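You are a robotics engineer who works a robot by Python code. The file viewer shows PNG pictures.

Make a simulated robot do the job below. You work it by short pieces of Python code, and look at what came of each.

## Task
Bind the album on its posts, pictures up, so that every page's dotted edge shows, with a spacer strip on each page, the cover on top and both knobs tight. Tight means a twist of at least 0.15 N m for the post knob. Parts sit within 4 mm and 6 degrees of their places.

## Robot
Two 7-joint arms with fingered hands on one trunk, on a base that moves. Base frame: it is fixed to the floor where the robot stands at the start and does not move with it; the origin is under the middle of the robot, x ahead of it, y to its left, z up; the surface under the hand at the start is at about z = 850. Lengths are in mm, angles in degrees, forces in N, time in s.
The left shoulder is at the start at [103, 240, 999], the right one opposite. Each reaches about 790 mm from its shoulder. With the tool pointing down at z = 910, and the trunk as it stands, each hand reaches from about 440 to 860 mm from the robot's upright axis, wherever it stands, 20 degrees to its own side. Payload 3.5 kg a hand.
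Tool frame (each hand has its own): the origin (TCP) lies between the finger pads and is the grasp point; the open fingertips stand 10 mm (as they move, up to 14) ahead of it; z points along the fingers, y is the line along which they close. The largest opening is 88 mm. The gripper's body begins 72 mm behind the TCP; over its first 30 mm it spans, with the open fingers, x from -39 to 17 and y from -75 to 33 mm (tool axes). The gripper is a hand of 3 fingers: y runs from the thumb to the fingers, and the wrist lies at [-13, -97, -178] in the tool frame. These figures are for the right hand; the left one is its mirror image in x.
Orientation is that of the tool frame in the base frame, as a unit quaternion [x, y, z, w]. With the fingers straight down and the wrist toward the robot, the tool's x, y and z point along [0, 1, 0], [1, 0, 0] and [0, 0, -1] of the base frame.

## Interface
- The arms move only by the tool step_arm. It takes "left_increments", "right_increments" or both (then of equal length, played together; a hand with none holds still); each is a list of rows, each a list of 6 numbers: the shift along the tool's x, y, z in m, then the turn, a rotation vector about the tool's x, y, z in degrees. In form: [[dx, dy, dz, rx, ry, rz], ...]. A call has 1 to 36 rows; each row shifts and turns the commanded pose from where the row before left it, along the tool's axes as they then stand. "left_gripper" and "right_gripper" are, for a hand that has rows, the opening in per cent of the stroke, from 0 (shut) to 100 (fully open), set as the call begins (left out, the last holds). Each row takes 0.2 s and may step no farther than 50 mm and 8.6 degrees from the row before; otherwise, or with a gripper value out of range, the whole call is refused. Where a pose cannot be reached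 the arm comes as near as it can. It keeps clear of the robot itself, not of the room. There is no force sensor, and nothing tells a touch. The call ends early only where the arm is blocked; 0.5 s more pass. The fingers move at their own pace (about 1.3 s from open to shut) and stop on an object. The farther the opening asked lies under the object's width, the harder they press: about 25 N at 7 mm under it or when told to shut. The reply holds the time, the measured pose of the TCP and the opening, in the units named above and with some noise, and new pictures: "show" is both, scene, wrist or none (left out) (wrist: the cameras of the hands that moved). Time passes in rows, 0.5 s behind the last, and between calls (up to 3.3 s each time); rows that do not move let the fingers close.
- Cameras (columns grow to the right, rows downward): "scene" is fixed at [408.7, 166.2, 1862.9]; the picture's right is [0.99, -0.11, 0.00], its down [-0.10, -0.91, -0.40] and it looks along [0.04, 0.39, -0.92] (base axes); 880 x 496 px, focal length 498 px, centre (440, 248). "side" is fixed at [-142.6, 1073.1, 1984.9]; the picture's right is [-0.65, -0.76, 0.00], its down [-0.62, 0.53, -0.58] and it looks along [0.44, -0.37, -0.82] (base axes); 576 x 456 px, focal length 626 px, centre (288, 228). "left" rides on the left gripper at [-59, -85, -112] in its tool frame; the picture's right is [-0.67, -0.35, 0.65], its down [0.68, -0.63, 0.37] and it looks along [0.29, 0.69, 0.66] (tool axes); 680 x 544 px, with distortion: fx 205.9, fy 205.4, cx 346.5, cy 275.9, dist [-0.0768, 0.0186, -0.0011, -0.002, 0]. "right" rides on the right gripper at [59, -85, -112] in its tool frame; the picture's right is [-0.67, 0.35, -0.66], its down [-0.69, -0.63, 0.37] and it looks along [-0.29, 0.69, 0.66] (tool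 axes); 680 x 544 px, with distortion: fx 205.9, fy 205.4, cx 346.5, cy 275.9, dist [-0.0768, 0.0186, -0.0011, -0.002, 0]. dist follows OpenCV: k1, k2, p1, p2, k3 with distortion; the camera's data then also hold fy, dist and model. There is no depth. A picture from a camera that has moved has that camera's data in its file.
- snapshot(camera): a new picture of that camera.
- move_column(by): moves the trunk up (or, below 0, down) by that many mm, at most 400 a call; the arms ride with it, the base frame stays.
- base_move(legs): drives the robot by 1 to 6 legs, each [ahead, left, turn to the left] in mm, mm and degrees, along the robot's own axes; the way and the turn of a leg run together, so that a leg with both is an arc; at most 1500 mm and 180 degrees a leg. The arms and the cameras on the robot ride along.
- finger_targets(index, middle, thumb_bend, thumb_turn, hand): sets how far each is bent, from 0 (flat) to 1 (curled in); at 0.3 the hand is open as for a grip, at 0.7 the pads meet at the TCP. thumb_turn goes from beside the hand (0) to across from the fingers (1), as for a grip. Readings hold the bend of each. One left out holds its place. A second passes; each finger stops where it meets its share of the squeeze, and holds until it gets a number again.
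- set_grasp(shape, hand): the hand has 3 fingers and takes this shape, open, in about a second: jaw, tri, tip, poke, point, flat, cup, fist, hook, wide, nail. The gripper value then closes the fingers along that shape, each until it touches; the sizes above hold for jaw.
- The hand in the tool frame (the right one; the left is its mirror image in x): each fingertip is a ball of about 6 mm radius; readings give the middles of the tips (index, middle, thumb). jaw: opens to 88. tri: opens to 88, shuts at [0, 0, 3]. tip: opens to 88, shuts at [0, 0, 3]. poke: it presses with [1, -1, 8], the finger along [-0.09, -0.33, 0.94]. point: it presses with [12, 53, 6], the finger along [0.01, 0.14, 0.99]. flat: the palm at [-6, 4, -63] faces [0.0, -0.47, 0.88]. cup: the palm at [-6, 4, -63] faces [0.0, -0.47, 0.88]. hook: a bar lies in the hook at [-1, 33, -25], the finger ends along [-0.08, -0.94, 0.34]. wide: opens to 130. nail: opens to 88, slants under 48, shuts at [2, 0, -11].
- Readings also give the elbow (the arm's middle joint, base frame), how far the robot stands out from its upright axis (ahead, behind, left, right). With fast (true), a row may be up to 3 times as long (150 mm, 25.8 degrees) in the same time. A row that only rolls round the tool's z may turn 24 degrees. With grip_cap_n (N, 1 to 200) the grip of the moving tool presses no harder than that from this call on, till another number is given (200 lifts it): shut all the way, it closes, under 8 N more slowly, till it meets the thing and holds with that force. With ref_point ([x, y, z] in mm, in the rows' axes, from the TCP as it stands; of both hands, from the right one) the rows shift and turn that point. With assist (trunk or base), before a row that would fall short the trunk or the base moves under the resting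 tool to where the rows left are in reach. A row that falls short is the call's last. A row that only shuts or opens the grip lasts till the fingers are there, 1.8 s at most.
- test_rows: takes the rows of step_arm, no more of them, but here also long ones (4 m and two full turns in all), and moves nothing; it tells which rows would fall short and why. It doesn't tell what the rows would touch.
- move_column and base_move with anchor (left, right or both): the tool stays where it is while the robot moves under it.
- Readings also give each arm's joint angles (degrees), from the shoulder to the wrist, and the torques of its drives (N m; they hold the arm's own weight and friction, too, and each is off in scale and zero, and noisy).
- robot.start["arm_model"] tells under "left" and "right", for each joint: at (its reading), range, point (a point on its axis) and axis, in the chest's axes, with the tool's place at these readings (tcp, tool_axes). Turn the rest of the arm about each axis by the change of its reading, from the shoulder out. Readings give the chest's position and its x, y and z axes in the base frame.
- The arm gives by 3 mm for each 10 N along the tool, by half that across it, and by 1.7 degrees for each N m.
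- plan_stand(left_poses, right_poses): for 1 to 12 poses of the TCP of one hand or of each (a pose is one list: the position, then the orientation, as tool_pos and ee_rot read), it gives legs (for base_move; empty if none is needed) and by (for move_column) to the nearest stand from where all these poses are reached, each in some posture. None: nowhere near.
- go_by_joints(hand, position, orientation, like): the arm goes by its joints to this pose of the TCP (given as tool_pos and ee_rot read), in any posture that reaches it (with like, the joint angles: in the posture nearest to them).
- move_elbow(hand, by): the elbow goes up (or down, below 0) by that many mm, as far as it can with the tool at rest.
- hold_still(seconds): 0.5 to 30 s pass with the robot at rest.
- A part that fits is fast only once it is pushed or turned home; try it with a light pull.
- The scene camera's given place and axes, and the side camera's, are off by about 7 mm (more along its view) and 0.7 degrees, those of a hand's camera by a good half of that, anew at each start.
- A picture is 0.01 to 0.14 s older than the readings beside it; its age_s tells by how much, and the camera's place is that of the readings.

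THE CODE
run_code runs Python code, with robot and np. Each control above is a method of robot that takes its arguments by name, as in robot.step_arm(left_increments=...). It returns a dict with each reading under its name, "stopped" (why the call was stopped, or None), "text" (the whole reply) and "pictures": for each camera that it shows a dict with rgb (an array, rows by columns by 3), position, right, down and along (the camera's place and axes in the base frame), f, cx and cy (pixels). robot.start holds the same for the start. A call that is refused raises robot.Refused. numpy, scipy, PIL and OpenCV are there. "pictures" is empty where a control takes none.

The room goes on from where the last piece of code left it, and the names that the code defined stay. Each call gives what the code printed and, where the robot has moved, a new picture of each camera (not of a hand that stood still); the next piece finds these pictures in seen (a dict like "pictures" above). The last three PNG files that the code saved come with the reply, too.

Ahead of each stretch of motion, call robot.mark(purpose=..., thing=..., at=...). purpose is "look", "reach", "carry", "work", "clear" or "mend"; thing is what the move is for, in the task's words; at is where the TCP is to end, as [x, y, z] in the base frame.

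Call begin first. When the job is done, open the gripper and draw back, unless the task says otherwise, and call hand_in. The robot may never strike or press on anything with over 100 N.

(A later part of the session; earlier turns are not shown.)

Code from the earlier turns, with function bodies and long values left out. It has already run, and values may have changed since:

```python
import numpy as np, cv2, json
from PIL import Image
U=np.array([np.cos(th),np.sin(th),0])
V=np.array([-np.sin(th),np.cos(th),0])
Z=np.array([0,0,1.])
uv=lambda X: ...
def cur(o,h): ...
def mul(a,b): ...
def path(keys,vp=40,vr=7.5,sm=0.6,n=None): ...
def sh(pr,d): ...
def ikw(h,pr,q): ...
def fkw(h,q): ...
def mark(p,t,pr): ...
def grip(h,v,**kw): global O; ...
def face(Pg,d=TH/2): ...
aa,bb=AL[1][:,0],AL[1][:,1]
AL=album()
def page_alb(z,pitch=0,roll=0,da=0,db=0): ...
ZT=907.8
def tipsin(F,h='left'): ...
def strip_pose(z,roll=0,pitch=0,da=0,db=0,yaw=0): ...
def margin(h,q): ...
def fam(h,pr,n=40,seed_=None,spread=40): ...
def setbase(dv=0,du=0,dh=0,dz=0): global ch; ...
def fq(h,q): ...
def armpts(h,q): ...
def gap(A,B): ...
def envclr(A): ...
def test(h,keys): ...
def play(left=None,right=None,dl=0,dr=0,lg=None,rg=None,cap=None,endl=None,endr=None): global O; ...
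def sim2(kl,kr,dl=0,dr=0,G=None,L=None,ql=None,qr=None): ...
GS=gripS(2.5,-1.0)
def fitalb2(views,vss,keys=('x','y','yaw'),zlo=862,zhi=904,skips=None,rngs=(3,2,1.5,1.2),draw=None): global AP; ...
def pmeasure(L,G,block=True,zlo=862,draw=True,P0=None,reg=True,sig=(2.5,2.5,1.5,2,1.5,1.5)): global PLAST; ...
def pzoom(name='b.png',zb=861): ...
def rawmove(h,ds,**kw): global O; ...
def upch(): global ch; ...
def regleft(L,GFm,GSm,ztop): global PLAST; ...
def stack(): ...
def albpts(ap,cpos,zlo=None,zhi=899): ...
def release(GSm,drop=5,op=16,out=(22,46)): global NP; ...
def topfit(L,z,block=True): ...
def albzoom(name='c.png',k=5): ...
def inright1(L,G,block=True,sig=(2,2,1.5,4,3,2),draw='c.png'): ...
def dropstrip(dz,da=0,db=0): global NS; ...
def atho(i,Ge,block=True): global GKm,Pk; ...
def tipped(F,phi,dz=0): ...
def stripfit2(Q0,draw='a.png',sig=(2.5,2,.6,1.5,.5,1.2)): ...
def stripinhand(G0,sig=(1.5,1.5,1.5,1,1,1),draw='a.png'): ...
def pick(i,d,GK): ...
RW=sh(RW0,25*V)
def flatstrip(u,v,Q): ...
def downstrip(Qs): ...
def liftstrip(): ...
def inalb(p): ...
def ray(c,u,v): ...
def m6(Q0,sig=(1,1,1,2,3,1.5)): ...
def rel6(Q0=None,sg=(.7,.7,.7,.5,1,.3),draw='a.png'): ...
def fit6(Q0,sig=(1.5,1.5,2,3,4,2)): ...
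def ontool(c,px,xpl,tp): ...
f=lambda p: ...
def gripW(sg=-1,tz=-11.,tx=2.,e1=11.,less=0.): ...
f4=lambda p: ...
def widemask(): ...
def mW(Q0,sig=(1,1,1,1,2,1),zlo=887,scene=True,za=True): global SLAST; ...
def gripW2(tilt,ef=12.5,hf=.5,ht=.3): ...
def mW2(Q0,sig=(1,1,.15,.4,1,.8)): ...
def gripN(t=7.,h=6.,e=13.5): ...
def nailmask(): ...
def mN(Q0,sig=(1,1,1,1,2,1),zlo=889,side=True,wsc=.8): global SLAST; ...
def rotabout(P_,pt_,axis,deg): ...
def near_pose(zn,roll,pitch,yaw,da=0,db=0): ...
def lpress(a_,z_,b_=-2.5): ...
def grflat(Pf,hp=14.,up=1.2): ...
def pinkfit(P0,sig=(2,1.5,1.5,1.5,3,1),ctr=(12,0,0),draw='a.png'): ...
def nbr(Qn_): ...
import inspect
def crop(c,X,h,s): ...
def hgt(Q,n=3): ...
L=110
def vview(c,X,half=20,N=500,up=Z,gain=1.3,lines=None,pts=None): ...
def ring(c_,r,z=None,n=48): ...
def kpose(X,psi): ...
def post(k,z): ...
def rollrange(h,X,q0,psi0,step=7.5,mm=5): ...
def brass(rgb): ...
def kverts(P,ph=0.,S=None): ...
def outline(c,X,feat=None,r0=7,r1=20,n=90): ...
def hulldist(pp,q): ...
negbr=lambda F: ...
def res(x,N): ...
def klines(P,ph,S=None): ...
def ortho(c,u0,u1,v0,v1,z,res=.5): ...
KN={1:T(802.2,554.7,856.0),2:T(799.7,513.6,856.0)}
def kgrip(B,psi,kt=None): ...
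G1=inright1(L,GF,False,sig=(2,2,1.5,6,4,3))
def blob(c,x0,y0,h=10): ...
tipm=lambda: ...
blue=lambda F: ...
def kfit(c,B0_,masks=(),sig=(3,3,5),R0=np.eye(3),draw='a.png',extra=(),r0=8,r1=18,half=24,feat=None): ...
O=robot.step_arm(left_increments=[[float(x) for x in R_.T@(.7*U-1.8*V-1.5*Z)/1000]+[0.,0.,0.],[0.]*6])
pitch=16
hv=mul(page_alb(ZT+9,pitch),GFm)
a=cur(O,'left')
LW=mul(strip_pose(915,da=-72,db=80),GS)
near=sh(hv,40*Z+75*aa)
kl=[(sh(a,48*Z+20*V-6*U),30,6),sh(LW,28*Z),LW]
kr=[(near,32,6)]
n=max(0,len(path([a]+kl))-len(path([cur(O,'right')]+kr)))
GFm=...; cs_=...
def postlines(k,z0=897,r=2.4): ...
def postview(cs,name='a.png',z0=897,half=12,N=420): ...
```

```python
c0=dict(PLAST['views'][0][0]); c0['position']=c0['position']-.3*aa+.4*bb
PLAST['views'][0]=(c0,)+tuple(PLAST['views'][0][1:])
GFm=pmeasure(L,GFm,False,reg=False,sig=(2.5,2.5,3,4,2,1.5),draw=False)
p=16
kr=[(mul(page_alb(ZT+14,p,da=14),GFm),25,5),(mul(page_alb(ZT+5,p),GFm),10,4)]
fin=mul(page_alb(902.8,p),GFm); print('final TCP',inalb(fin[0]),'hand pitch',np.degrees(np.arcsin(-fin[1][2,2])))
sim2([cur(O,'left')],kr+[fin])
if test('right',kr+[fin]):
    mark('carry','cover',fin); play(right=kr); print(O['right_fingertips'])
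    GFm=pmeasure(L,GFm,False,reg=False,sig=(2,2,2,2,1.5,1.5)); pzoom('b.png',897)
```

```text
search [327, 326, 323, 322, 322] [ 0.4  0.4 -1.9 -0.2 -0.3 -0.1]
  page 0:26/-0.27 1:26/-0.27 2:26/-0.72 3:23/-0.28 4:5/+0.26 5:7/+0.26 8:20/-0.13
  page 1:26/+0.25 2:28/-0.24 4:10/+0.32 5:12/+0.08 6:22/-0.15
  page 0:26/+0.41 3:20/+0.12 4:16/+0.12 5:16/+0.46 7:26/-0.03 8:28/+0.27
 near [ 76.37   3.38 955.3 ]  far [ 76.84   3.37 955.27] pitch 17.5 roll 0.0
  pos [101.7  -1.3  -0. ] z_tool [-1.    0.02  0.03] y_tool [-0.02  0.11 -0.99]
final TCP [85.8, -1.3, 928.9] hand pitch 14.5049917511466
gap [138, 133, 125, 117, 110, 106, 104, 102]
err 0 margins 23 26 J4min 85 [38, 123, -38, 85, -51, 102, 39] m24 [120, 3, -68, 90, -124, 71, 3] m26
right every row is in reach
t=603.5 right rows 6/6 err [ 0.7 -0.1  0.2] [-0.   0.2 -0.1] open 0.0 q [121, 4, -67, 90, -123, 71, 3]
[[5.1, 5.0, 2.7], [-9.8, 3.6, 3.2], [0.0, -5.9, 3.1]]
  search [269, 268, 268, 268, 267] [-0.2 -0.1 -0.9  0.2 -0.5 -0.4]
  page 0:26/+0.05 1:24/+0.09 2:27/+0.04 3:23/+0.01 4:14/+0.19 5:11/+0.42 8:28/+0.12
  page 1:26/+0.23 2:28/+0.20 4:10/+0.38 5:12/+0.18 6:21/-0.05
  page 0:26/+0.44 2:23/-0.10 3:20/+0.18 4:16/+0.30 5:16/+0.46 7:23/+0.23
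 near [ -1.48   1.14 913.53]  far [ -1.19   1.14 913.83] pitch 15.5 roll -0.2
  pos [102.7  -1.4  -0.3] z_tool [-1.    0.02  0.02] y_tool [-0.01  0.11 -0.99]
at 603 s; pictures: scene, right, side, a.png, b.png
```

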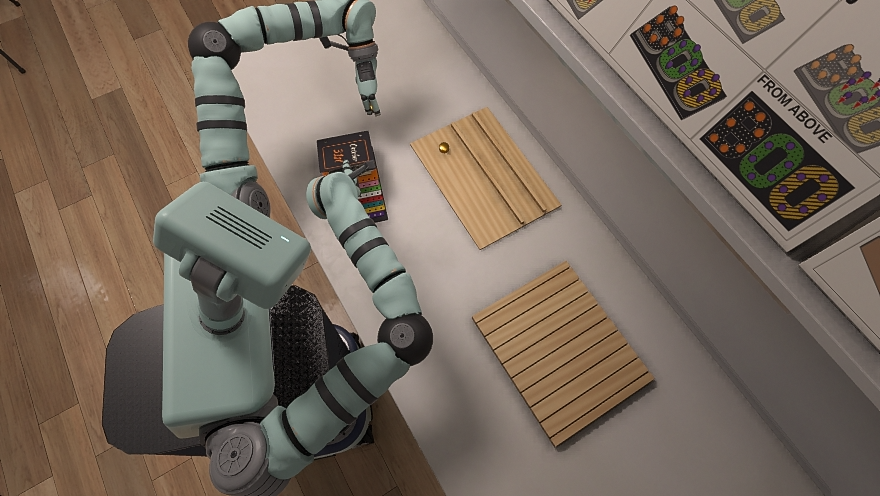

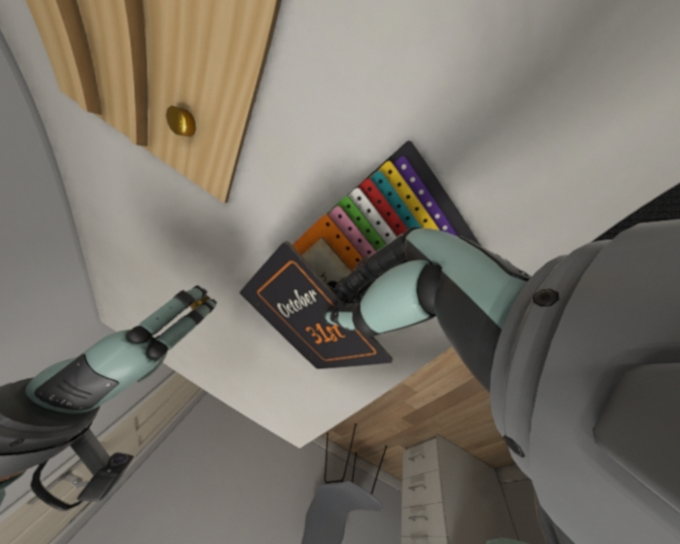

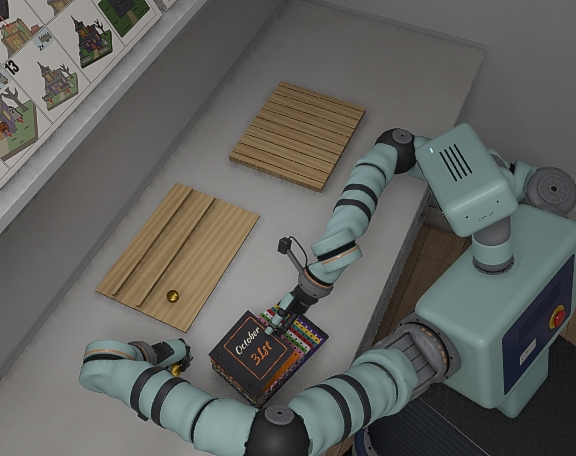

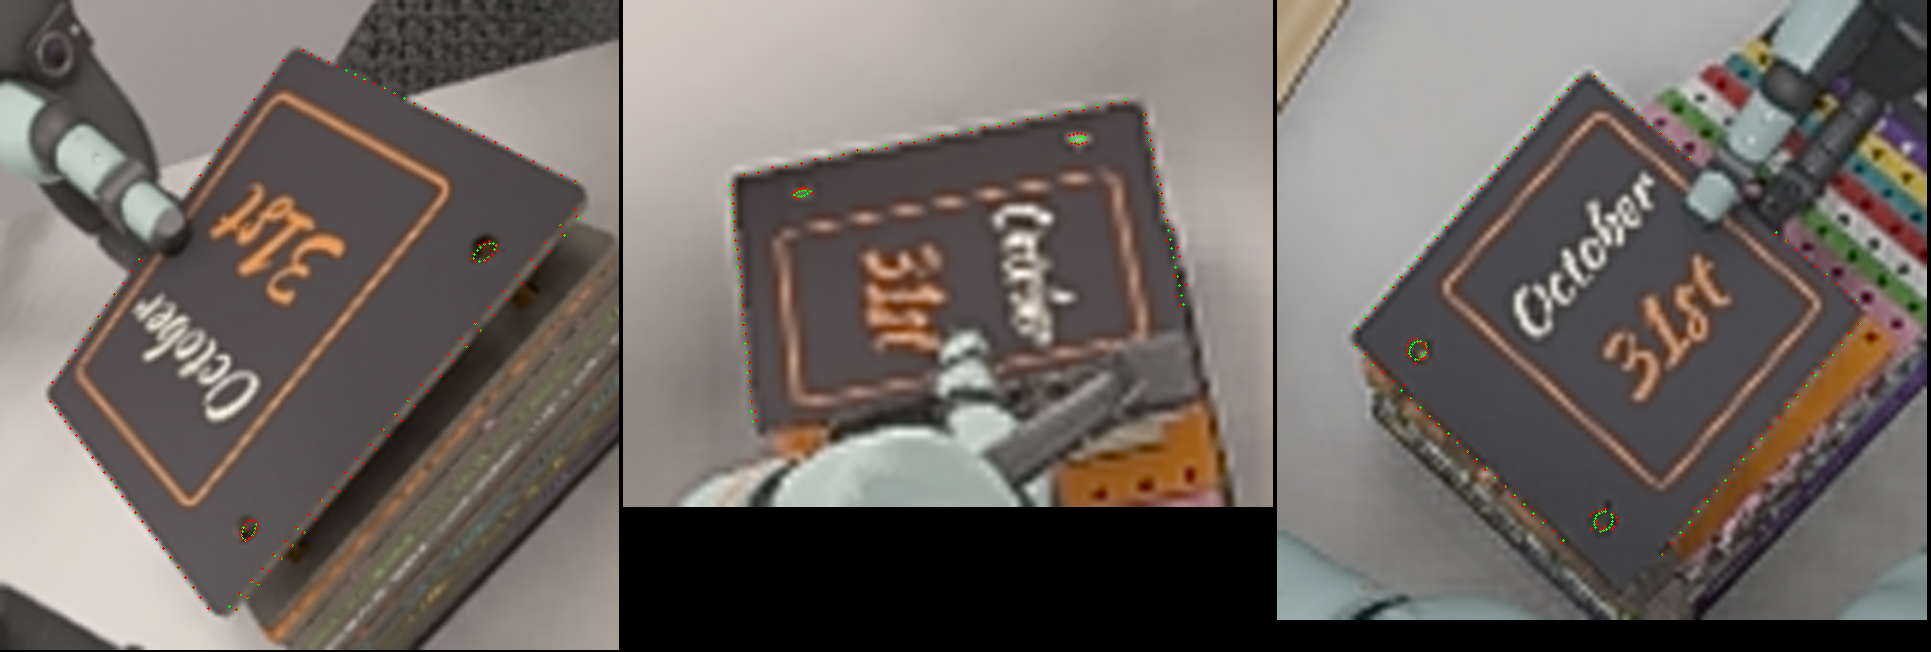

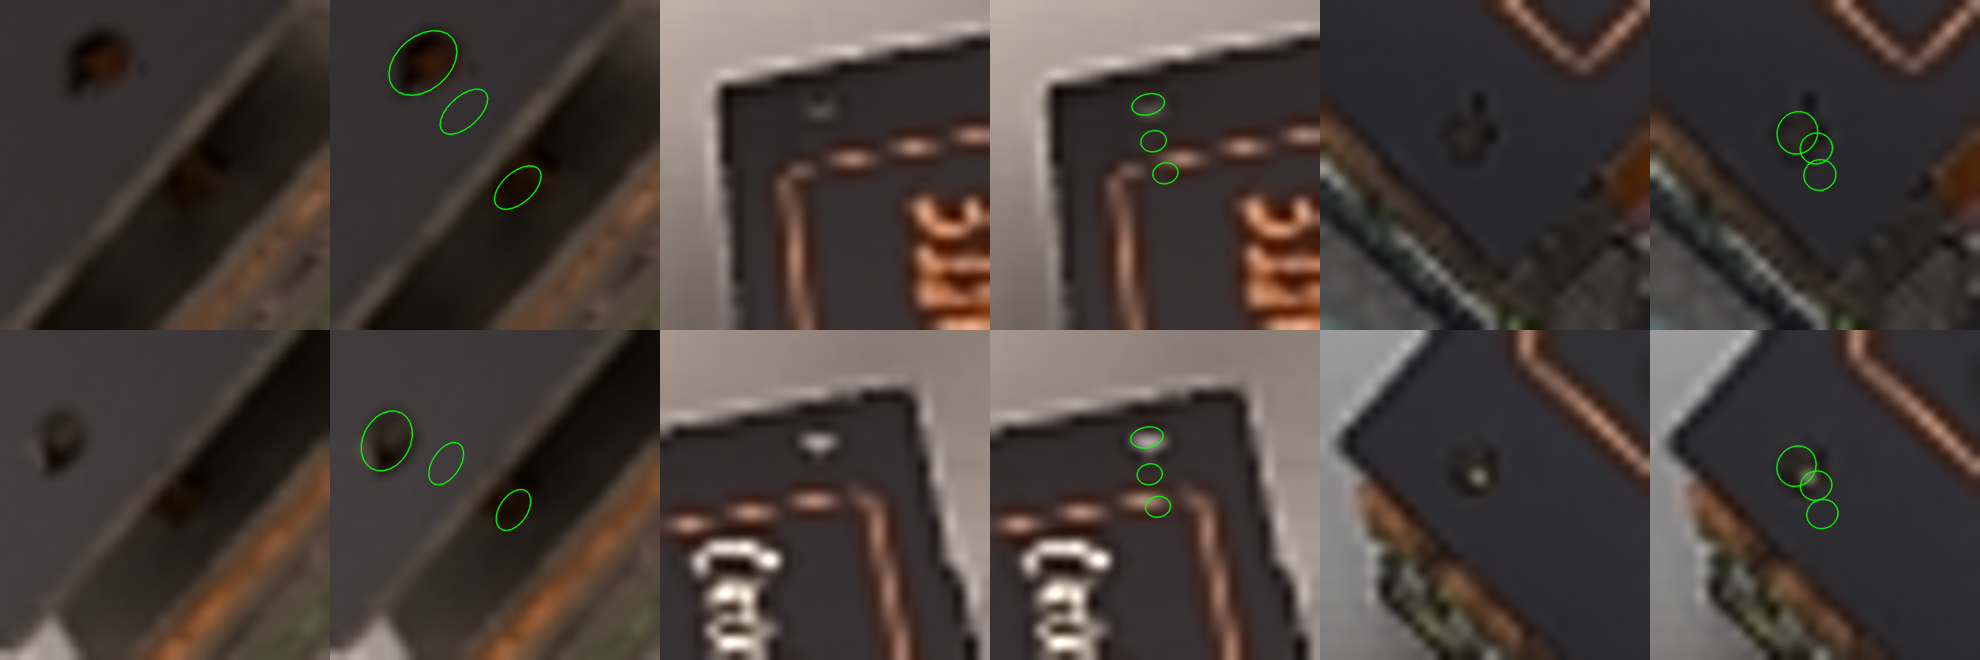

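```python
rawmove('right',[1.6*aa-1.1*bb-1.8*Z,-1.8*Z]); print(O['right_fingertips'],O['right_joint angles'])
GFm=pmeasure(L,GFm,False,reg=False,sig=(1.5,1.5,1.5,1.5,1,1))
def holeview(name='b.png',Q=None,gain=2.2,half=11,N=330,zb=897):
    Q=Q or face(PLAST['P']); rr=[]
    for k in(0,1):
        hl=[Q[0]+np.c_[12+3.2*np.cos(t),(80*k-40)+3.2*np.sin(t),0*t+z_]@Q[1].T for t,z_ in((np.linspace(0,6.3,40),0),)]
        rr.append(np.hstack([vview(v[0],post(k,908),half,N,gain=gain,lines=(hl+[ring(post(k,ZT),2.4)]) if j else None) for v in PLAST['views'] for j in(0,1)]))
    Image.fromarray(np.vstack(rr)).save(name)
holeview()
```

```text
t=604.1 None moved [-0.4 -0.6 -3.6]
[[3.9, 4.9, 3.0], [-9.8, 3.6, 3.2], [0.2, -4.7, 1.8]] [121.0, 4.4, -67.5, 91.3, -123.8, 71.1, 3.7]
  search [299, 298, 298, 298, 298] [ 1.9 -1.6 -0.1  0.2 -0.   0.8]
  page 0:26/+0.04 1:25/+0.05 2:26/+0.03 3:23/+0.03 4:12/+0.04 5:13/+0.14 8:28/+0.11
  page 1:26/+0.22 2:28/+0.11 4:10/+0.25 5:12/+0.26 6:22/-0.18
  page 0:26/+0.46 2:22/-0.14 3:20/+0.12 4:16/+0.16 5:16/+0.40 7:23/+0.25
 near [  0.36  -0.34 911.85]  far [  0.9   -0.36 910.14] pitch 15.0 roll 1.2
  pos [100.1  -0.8   0.2] z_tool [-1.    0.02  0.01] y_tool [-0.01  0.14 -0.99]
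at 604 s; pictures: scene, right, side, a.png, b.png
```

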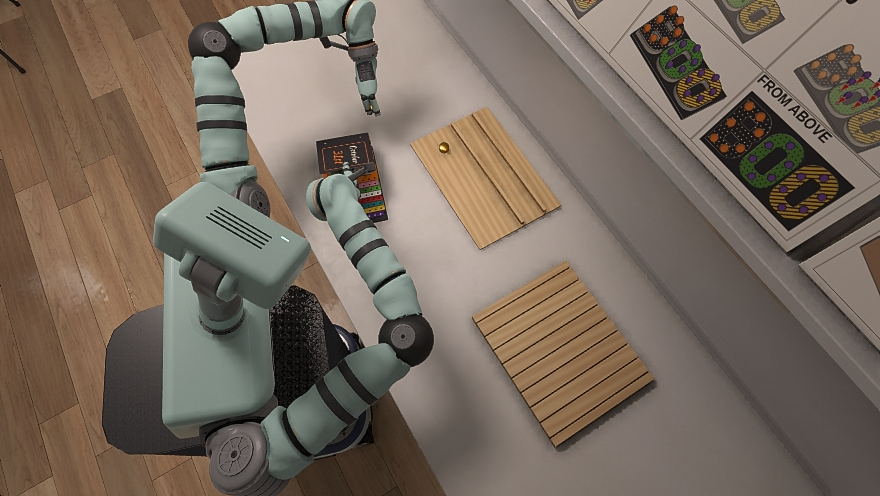

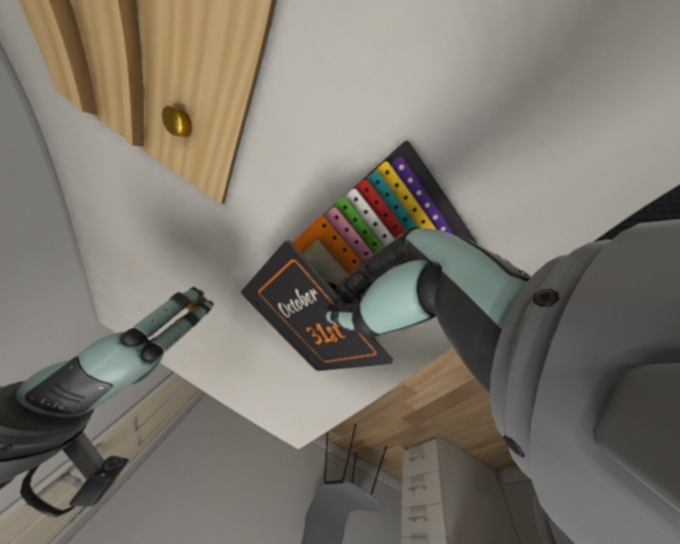

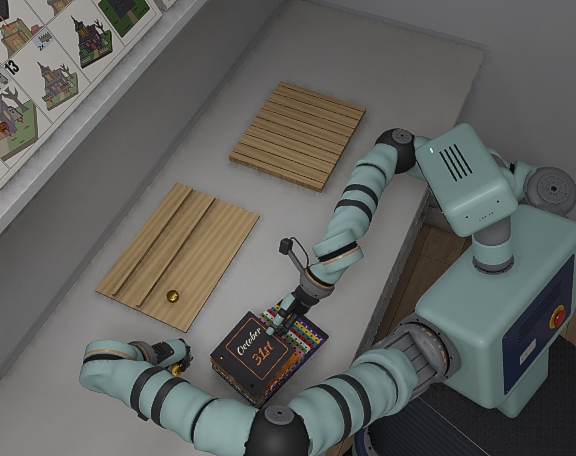

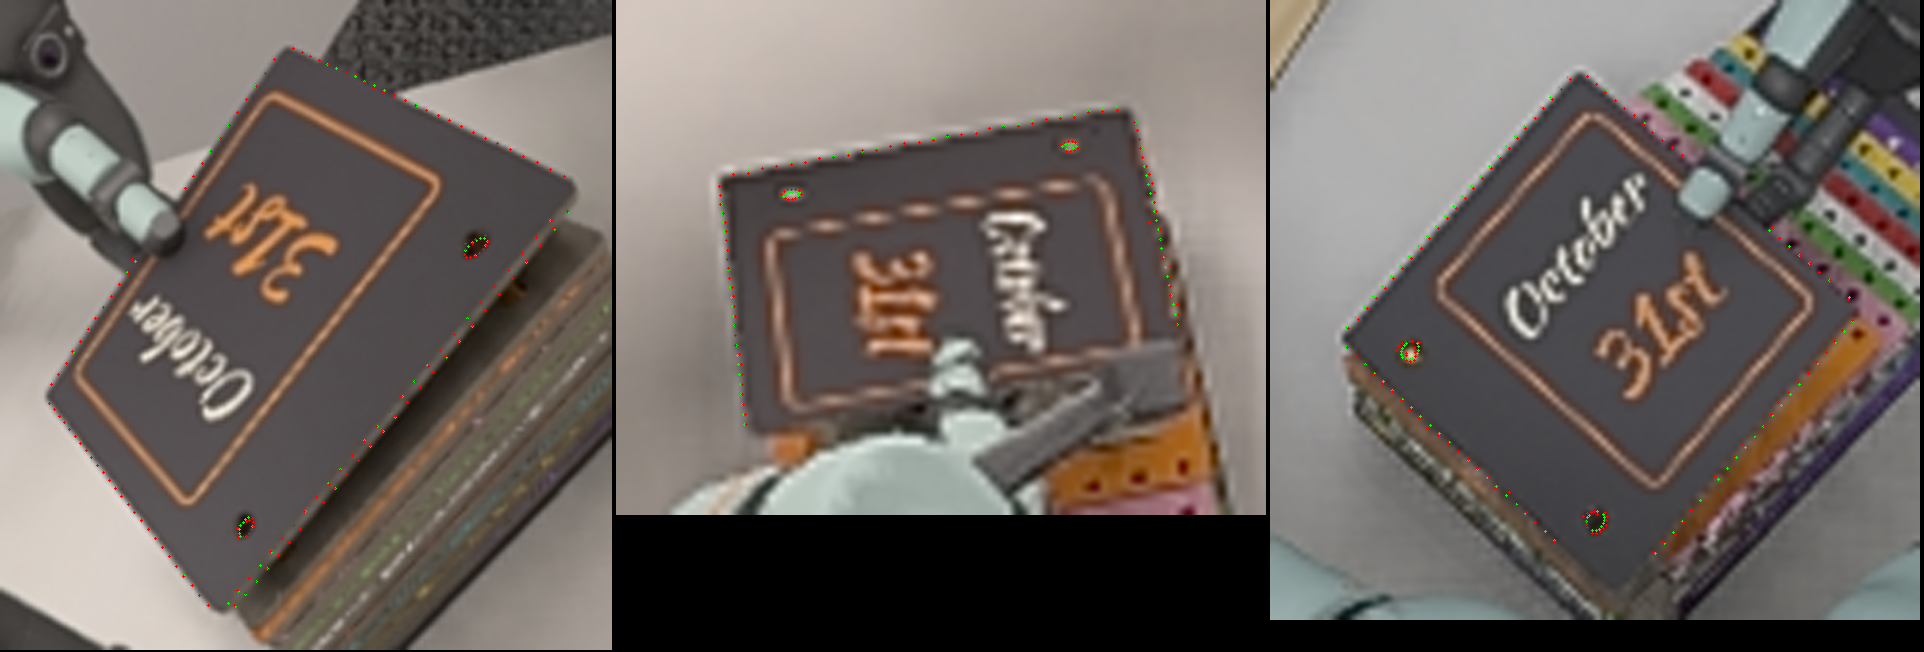

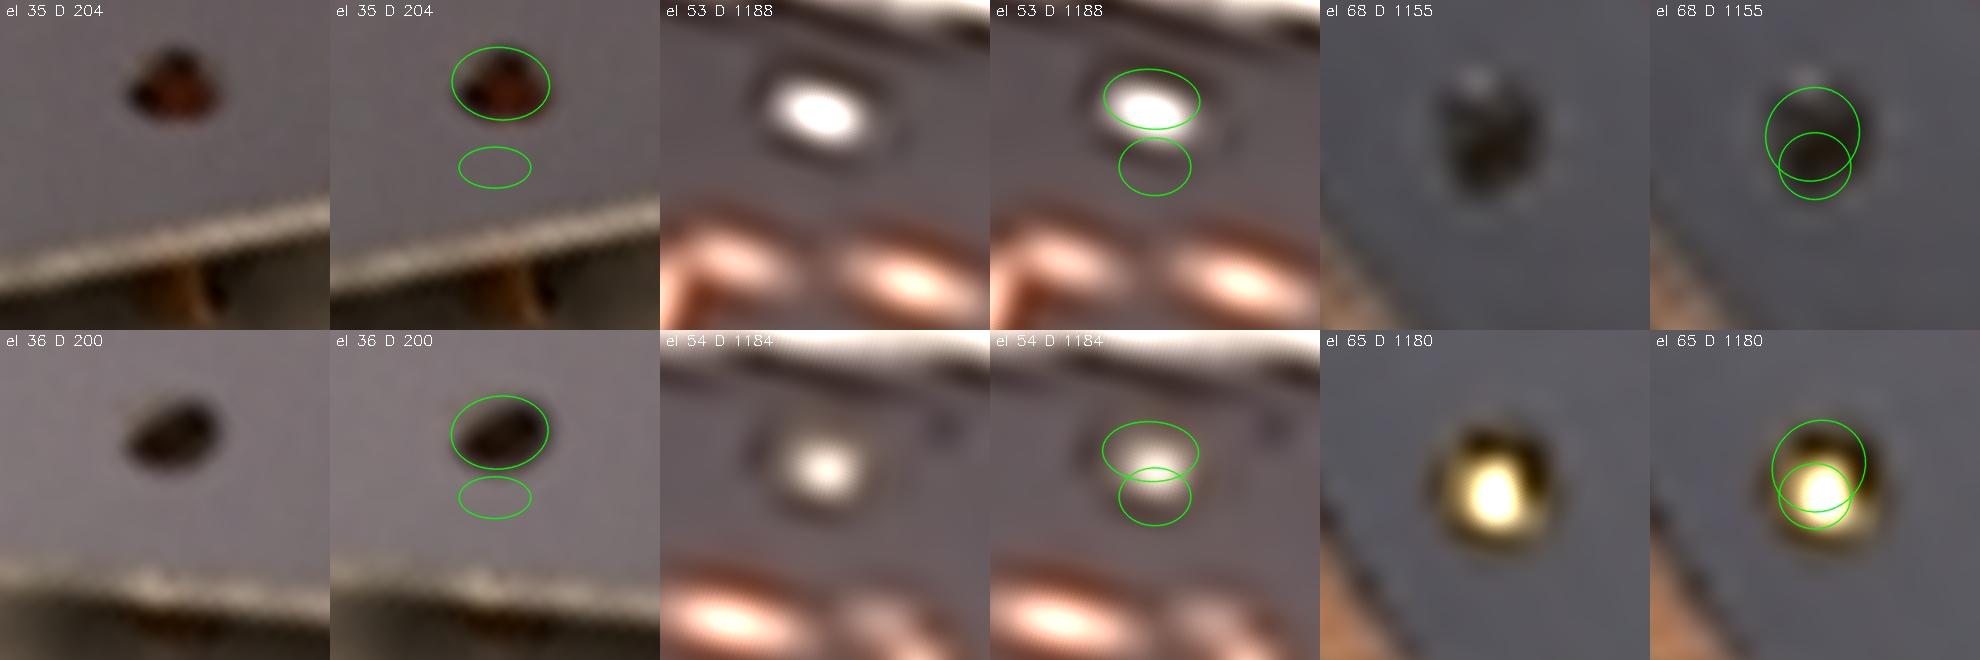

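```python
rawmove('right',[-.35*aa+.05*bb-1.5*Z,-2*Z,-2.3*Z,-2.4*Z]); print(O['right_fingertips'],O['right_joint angles'],inalb(cur(O,'right')[0]))
GFm=pmeasure(L,GFm,False,reg=False,sig=(1.5,1.5,2,2.5,2.5,1)); holeview(gain=1.6)
```

```text
t=605.4 None moved [ 1.7 -0.6 -8.3]
[[3.9, 4.9, 3.0], [-9.8, 3.6, 3.2], [0.2, -4.7, 1.8]] [120.2, 4.1, -68.2, 91.6, -124.7, 70.5, 4.4] [87.0, -1.8, 927.2]
  search [280, 280, 280, 277, 276] [-1.6  1.  -0.2 -1.3  0.2  0.2]
  page 0:26/-0.06 1:26/+0.01 2:28/-0.01 3:24/-0.07 4:10/-0.26 5:9/+0.24 8:28/+0.02
  page 0:22/-0.35 1:26/+0.17 2:28/+0.06 4:7/+0.16 5:12/-0.38
  page 0:26/+0.37 2:22/-0.06 3:20/-0.09 4:15/-0.27 5:16/-0.16 7:23/+0.08
 near [  0.33  -1.05 904.11]  far [  0.75  -1.1  901.4 ] pitch 14.8 roll 1.9
  pos [101.9  -1.1   0.1] z_tool [-1.    0.02  0.01] y_tool [-0.    0.15 -0.99]
at 605 s; pictures: scene, right, side, a.png, b.png
```

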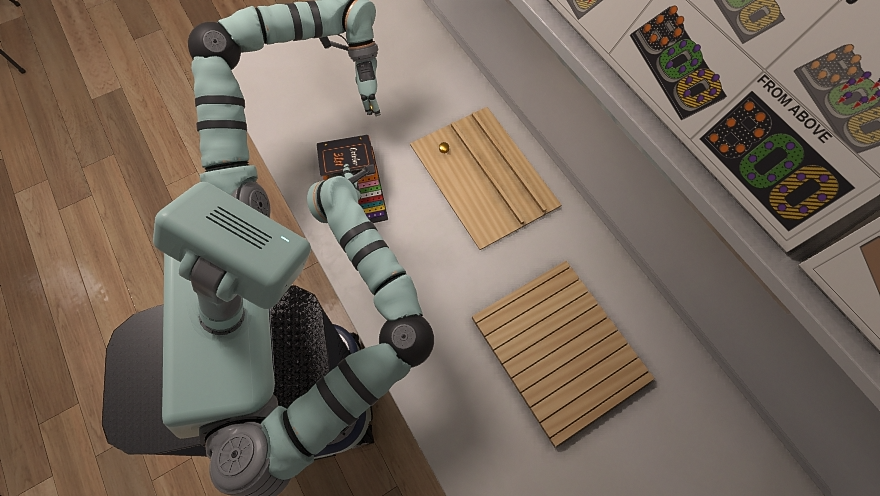

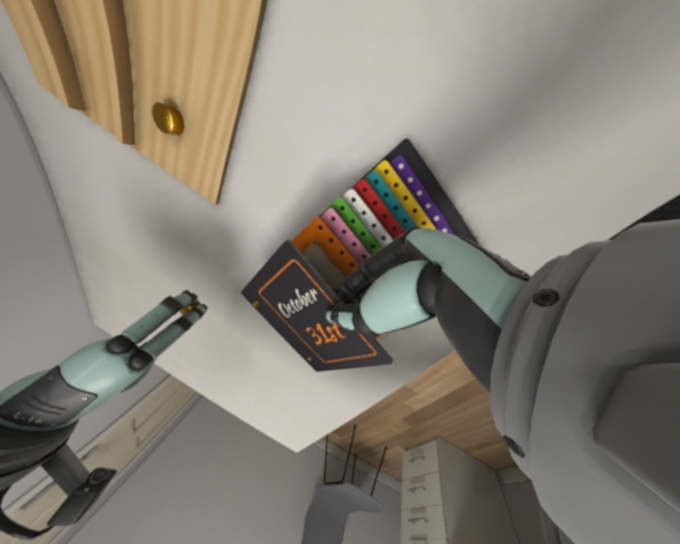

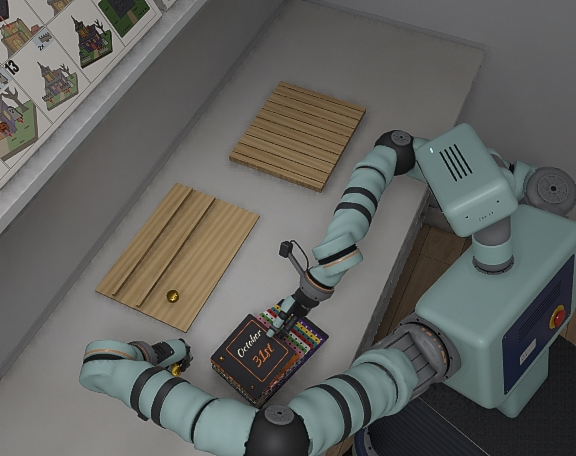

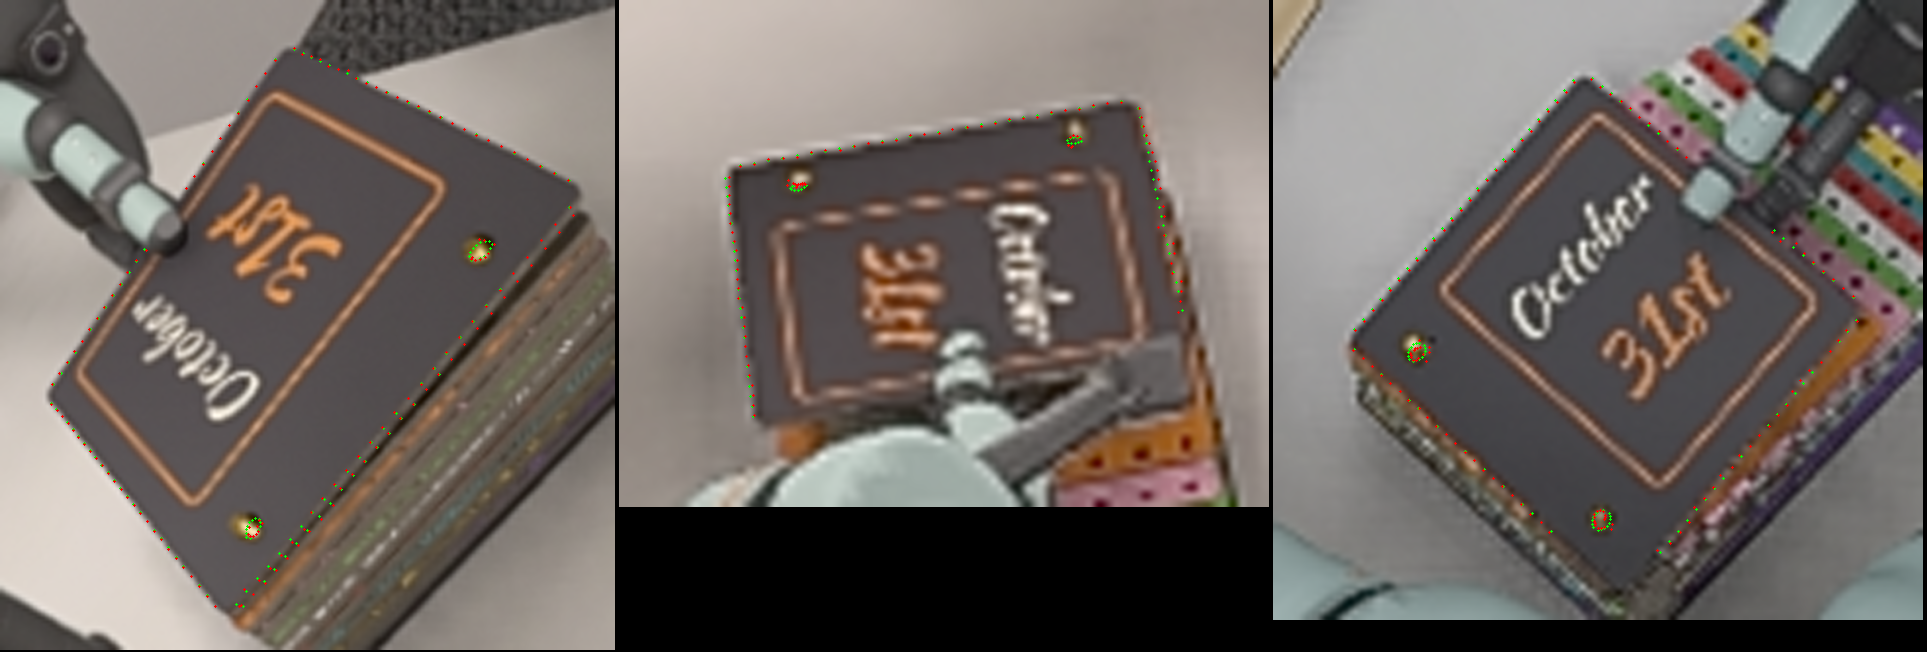

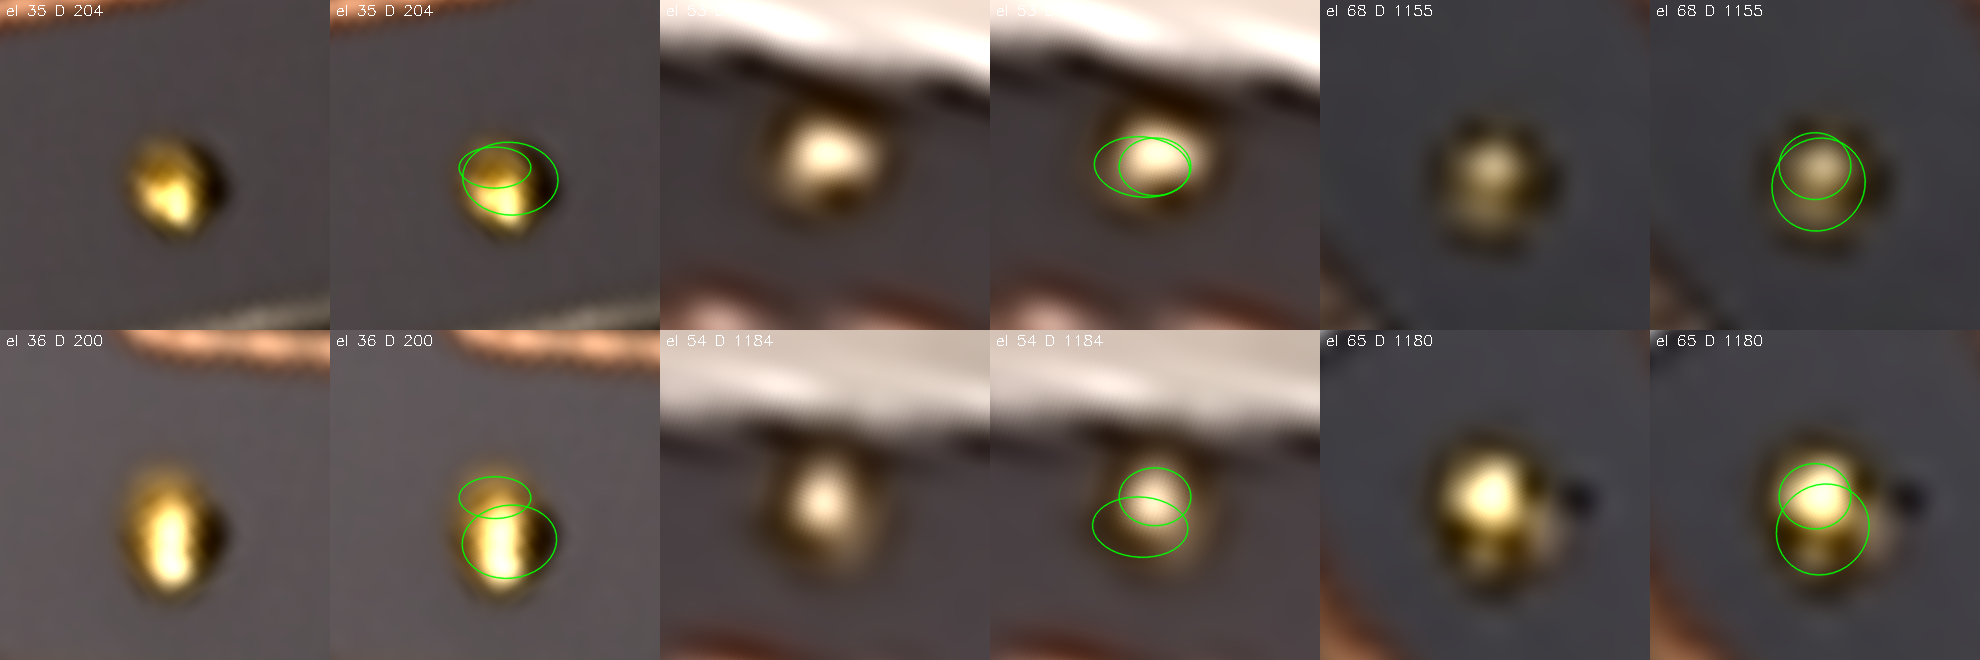

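```python
mark('clear','cover',RW); grip('right',12)
P0=page_alb(899.8,14.5)
_=pmeasure(L,GFm,False,reg=False,P0=P0,sig=(1,1,2.5,1.5,2.5,.7)); holeview(gain=1.6); print(tipsin(PLAST['P'],'right'))
```

```text
t=606.8 None [568.31 579.41 927.2 ] open 12.2 [[4.5, 13.6, 3.1], [-9.0, 11.9, 3.0], [0.1, -12.2, 2.1]] [0.64, 0.65, 0.65, 1.0]
  search [271, 270, 269, 269, 269] [ 1.4  0.8 -1.3 -1.3  1.3  0.2]
  page 0:26/+0.00 1:26/+0.04 2:20/+0.06 3:26/+0.01 4:10/+0.02 5:12/-0.04 8:27/+0.27
  page 0:22/+0.06 1:25/+0.11 2:28/+0.08 4:10/+0.55 5:12/-0.46
  page 0:26/+0.41 2:22/-0.01 3:21/-0.16 4:14/-0.09 5:16/-0.23 7:23/+0.22
 near [  1.39  -0.09 899.4 ]  far [  0.55  -0.09 899.4 ] pitch 13.3 roll -0.0
  pos [102.   -2.6   5.8] z_tool [-1.    0.03 -0.02] y_tool [ 0.02  0.11 -0.99]
[[99.4, 3.5, -7.2], [99.1, -10.1, -7.1], [99.7, -3.8, 17.9]]
at 607 s; pictures: scene, right, side, a.png, b.png
```

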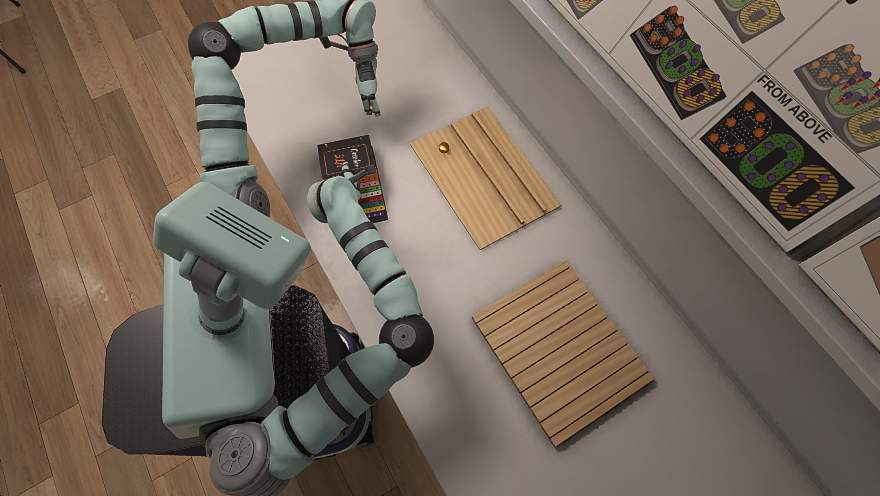

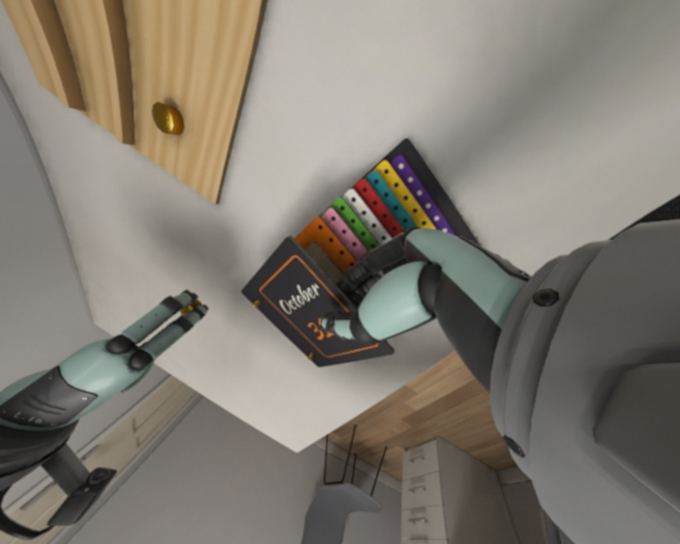

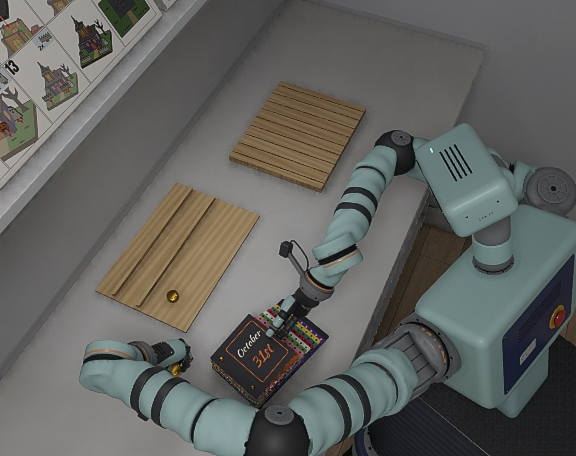

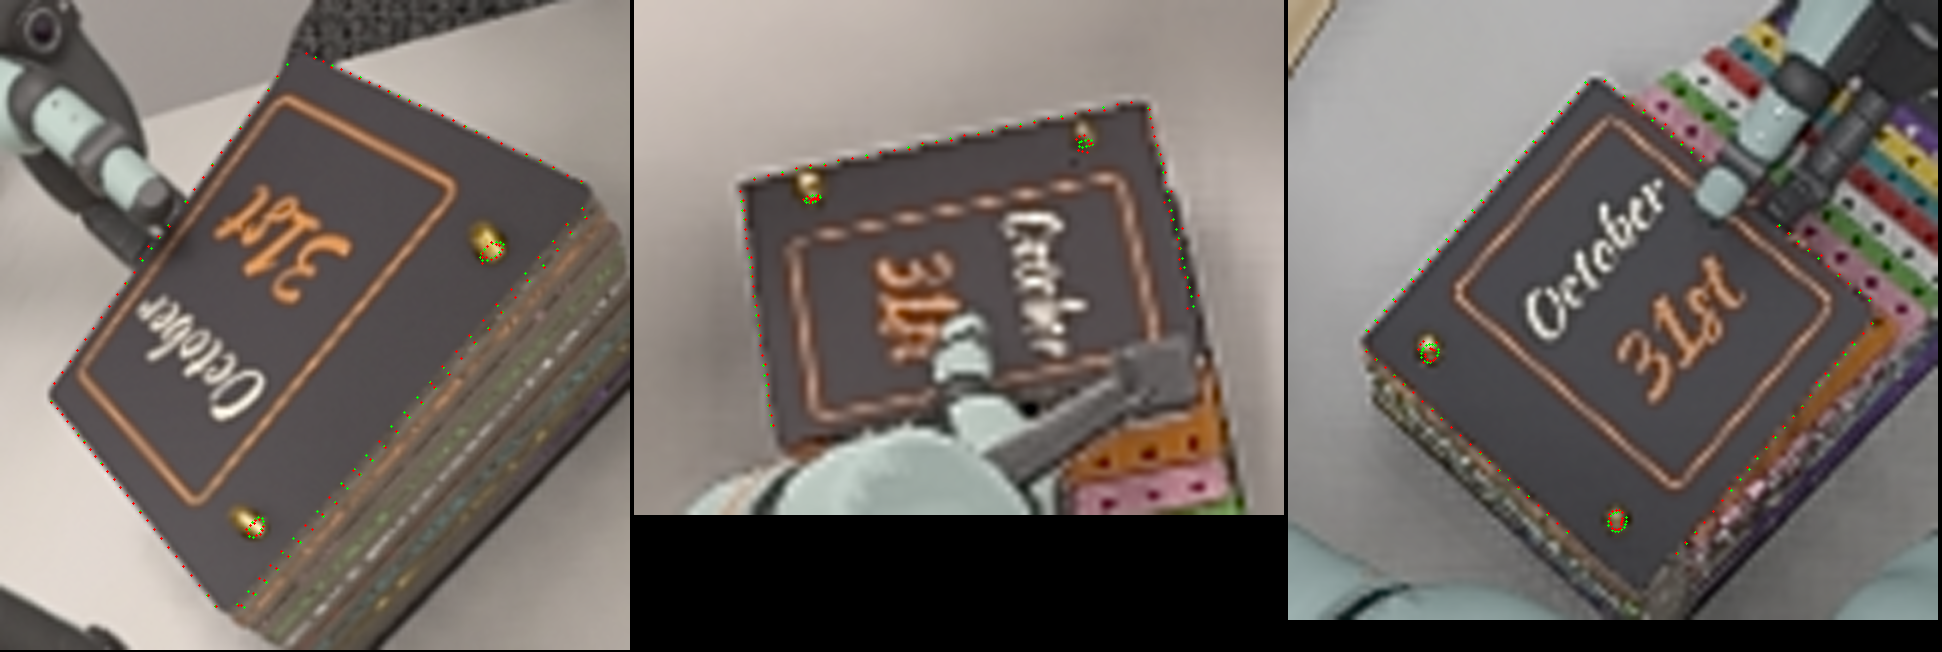

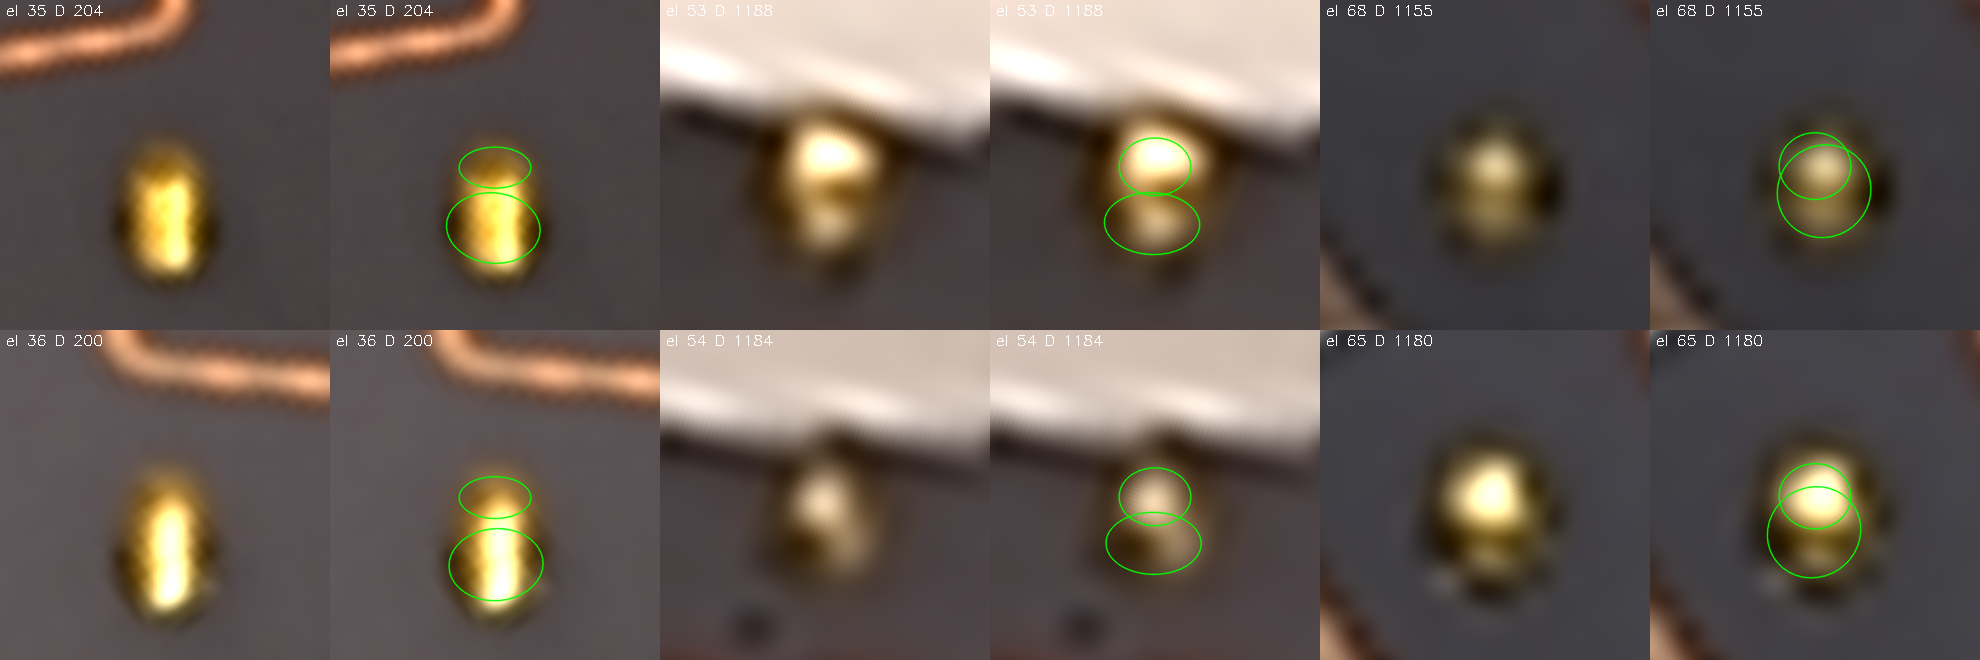

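```python
def sweep(k,psi0,psi1,q0,step=15):
    q,e=ikw('left',kpose(post(k,910),45),q0); qs={45:q}
    for sg in(1,-1):
        qq=q.copy(); psi=45
        while psi0<=psi+sg*7.5<=psi1:
            psi+=sg*7.5; qq,e=ikw('left',kpose(post(k,910),psi),qq)
            if e>1: break
            qs[psi]=qq
    return dict(sorted(qs.items()))
def holdpose(a_,b_,z,psi,tilt=0):
    P=kpose(AL[0]+a_*aa+b_*bb+z*Z,psi); return rotabout(P,P[0],P[1][:,0],tilt)
for dv,du in[(340,-70),(380,-60)]:
    setbase(dv,du); print('stand',dv,du,'shoulders',[uv(fkw(h,np.zeros(7))[1][1]).round() for h in('left','right')])
    SW=[sweep(k,-30,320,[70,110,-45,125,-80,125,20.]) for k in(0,1)]
    for s_ in SW: print(' range',min(s_),max(s_),'J4max',round(max(q[3] for q in s_.values())),'min margin',round(min(margin('left',q).min() for q in s_.values())),'elbow z',[round(fkw('left',q)[1][3][2]) for q in list(s_.values())[::6]])
    AP=[armpts('left',q) for s_ in SW for q in s_.values()]
    for psi in(-60,-90,-120,-150,-180):
        P=holdpose(183,0,863,psi); qs=fam('right',P,8,[110,30,-60,100,-110,80,-60.],25)
        if qs:
            q=max(qs,key=lambda q:margin('right',q).min()); B_=armpts('right',q); print('  R psi',psi,fq('right',q),'gap',round(min(gap(A,B_) for A in AP)),'env',round(envclr(B_[:-8])))
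    for psi in(-15,0,20): q,e=ikw('left',kgrip(KN[1],psi),[90,50,-45,55,-110,100,120.]); print('  tray',psi,fq('left',q),round(e,1))
upch()
```

```text
stand 340 -70 shoulders [array([244., 874., 997.]), array([ 80., 423., 996.])]
 range -30.0 315.0 J4max 139 min margin 5 elbow z [991, 988, 1022, 1090, 1149, 1177, 1175, 1143]
 range -30.0 307.5 J4max 122 min margin 8 elbow z [955, 980, 1040, 1110, 1149, 1169, 1165, 1138]
  R psi -60 [136, 38, -103, 110, -130, 100, -83] m34 gap -22 env 74
  R psi -90 [140, 46, -111, 119, -129, 73, -93] m25 gap 5 env 74
  R psi -120 [107, 56, -76, 120, -138, 79, -139] m24 gap 45 env 74
  R psi -150 [77, 42, -36, 112, -141, 100, 161] m11 gap 67 env 54
  R psi -180 [72, 24, -18, 100, -152, 128, 108] m12 gap 67 env 3
  tray -15 [107, 28, -49, 14, -109, 97, 83] m12 0.3
  tray 0 [112, 20, -87, 5, -74, 111, 55] m3 21.8
  tray 20 [117, 48, -97, 54, -49, 80, 67] m50 74.8
stand 380 -60 shoulders [array([254., 914., 997.]), array([ 90., 463., 996.])]
 range -30.0 315.0 J4max 136 min margin 3 elbow z [980, 983, 1021, 1089, 1150, 1180, 1184, 1154]
 range -30.0 315.0 J4max 119 min margin 3 elbow z [957, 980, 1039, 1107, 1147, 1169, 1170, 1143]
  R psi -60 [141, 43, -112, 116, -126, 91, -80] m28 gap -22 env 74
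  R psi -90 [144, 52, -118, 123, -128, 66, -92] m21 gap 5 env 74
  R psi -120 [136, 62, -113, 123, -123, 48, -122] m21 gap 45 env 74
  R psi -180 [78, 47, -35, 102, -117, 100, 121] m42 gap 67 env 60
  tray -15 [109, 23, -50, 11, -108, 93, 87] m9 4.4
  tray 0 [113, 13, -90, 5, -71, 110, 56] m3 30.9
  tray 20 [116, 26, -100, 13, -55, 110, 49] m11 110.9
at 607 s; pictures: none, as the robot has not moved
```

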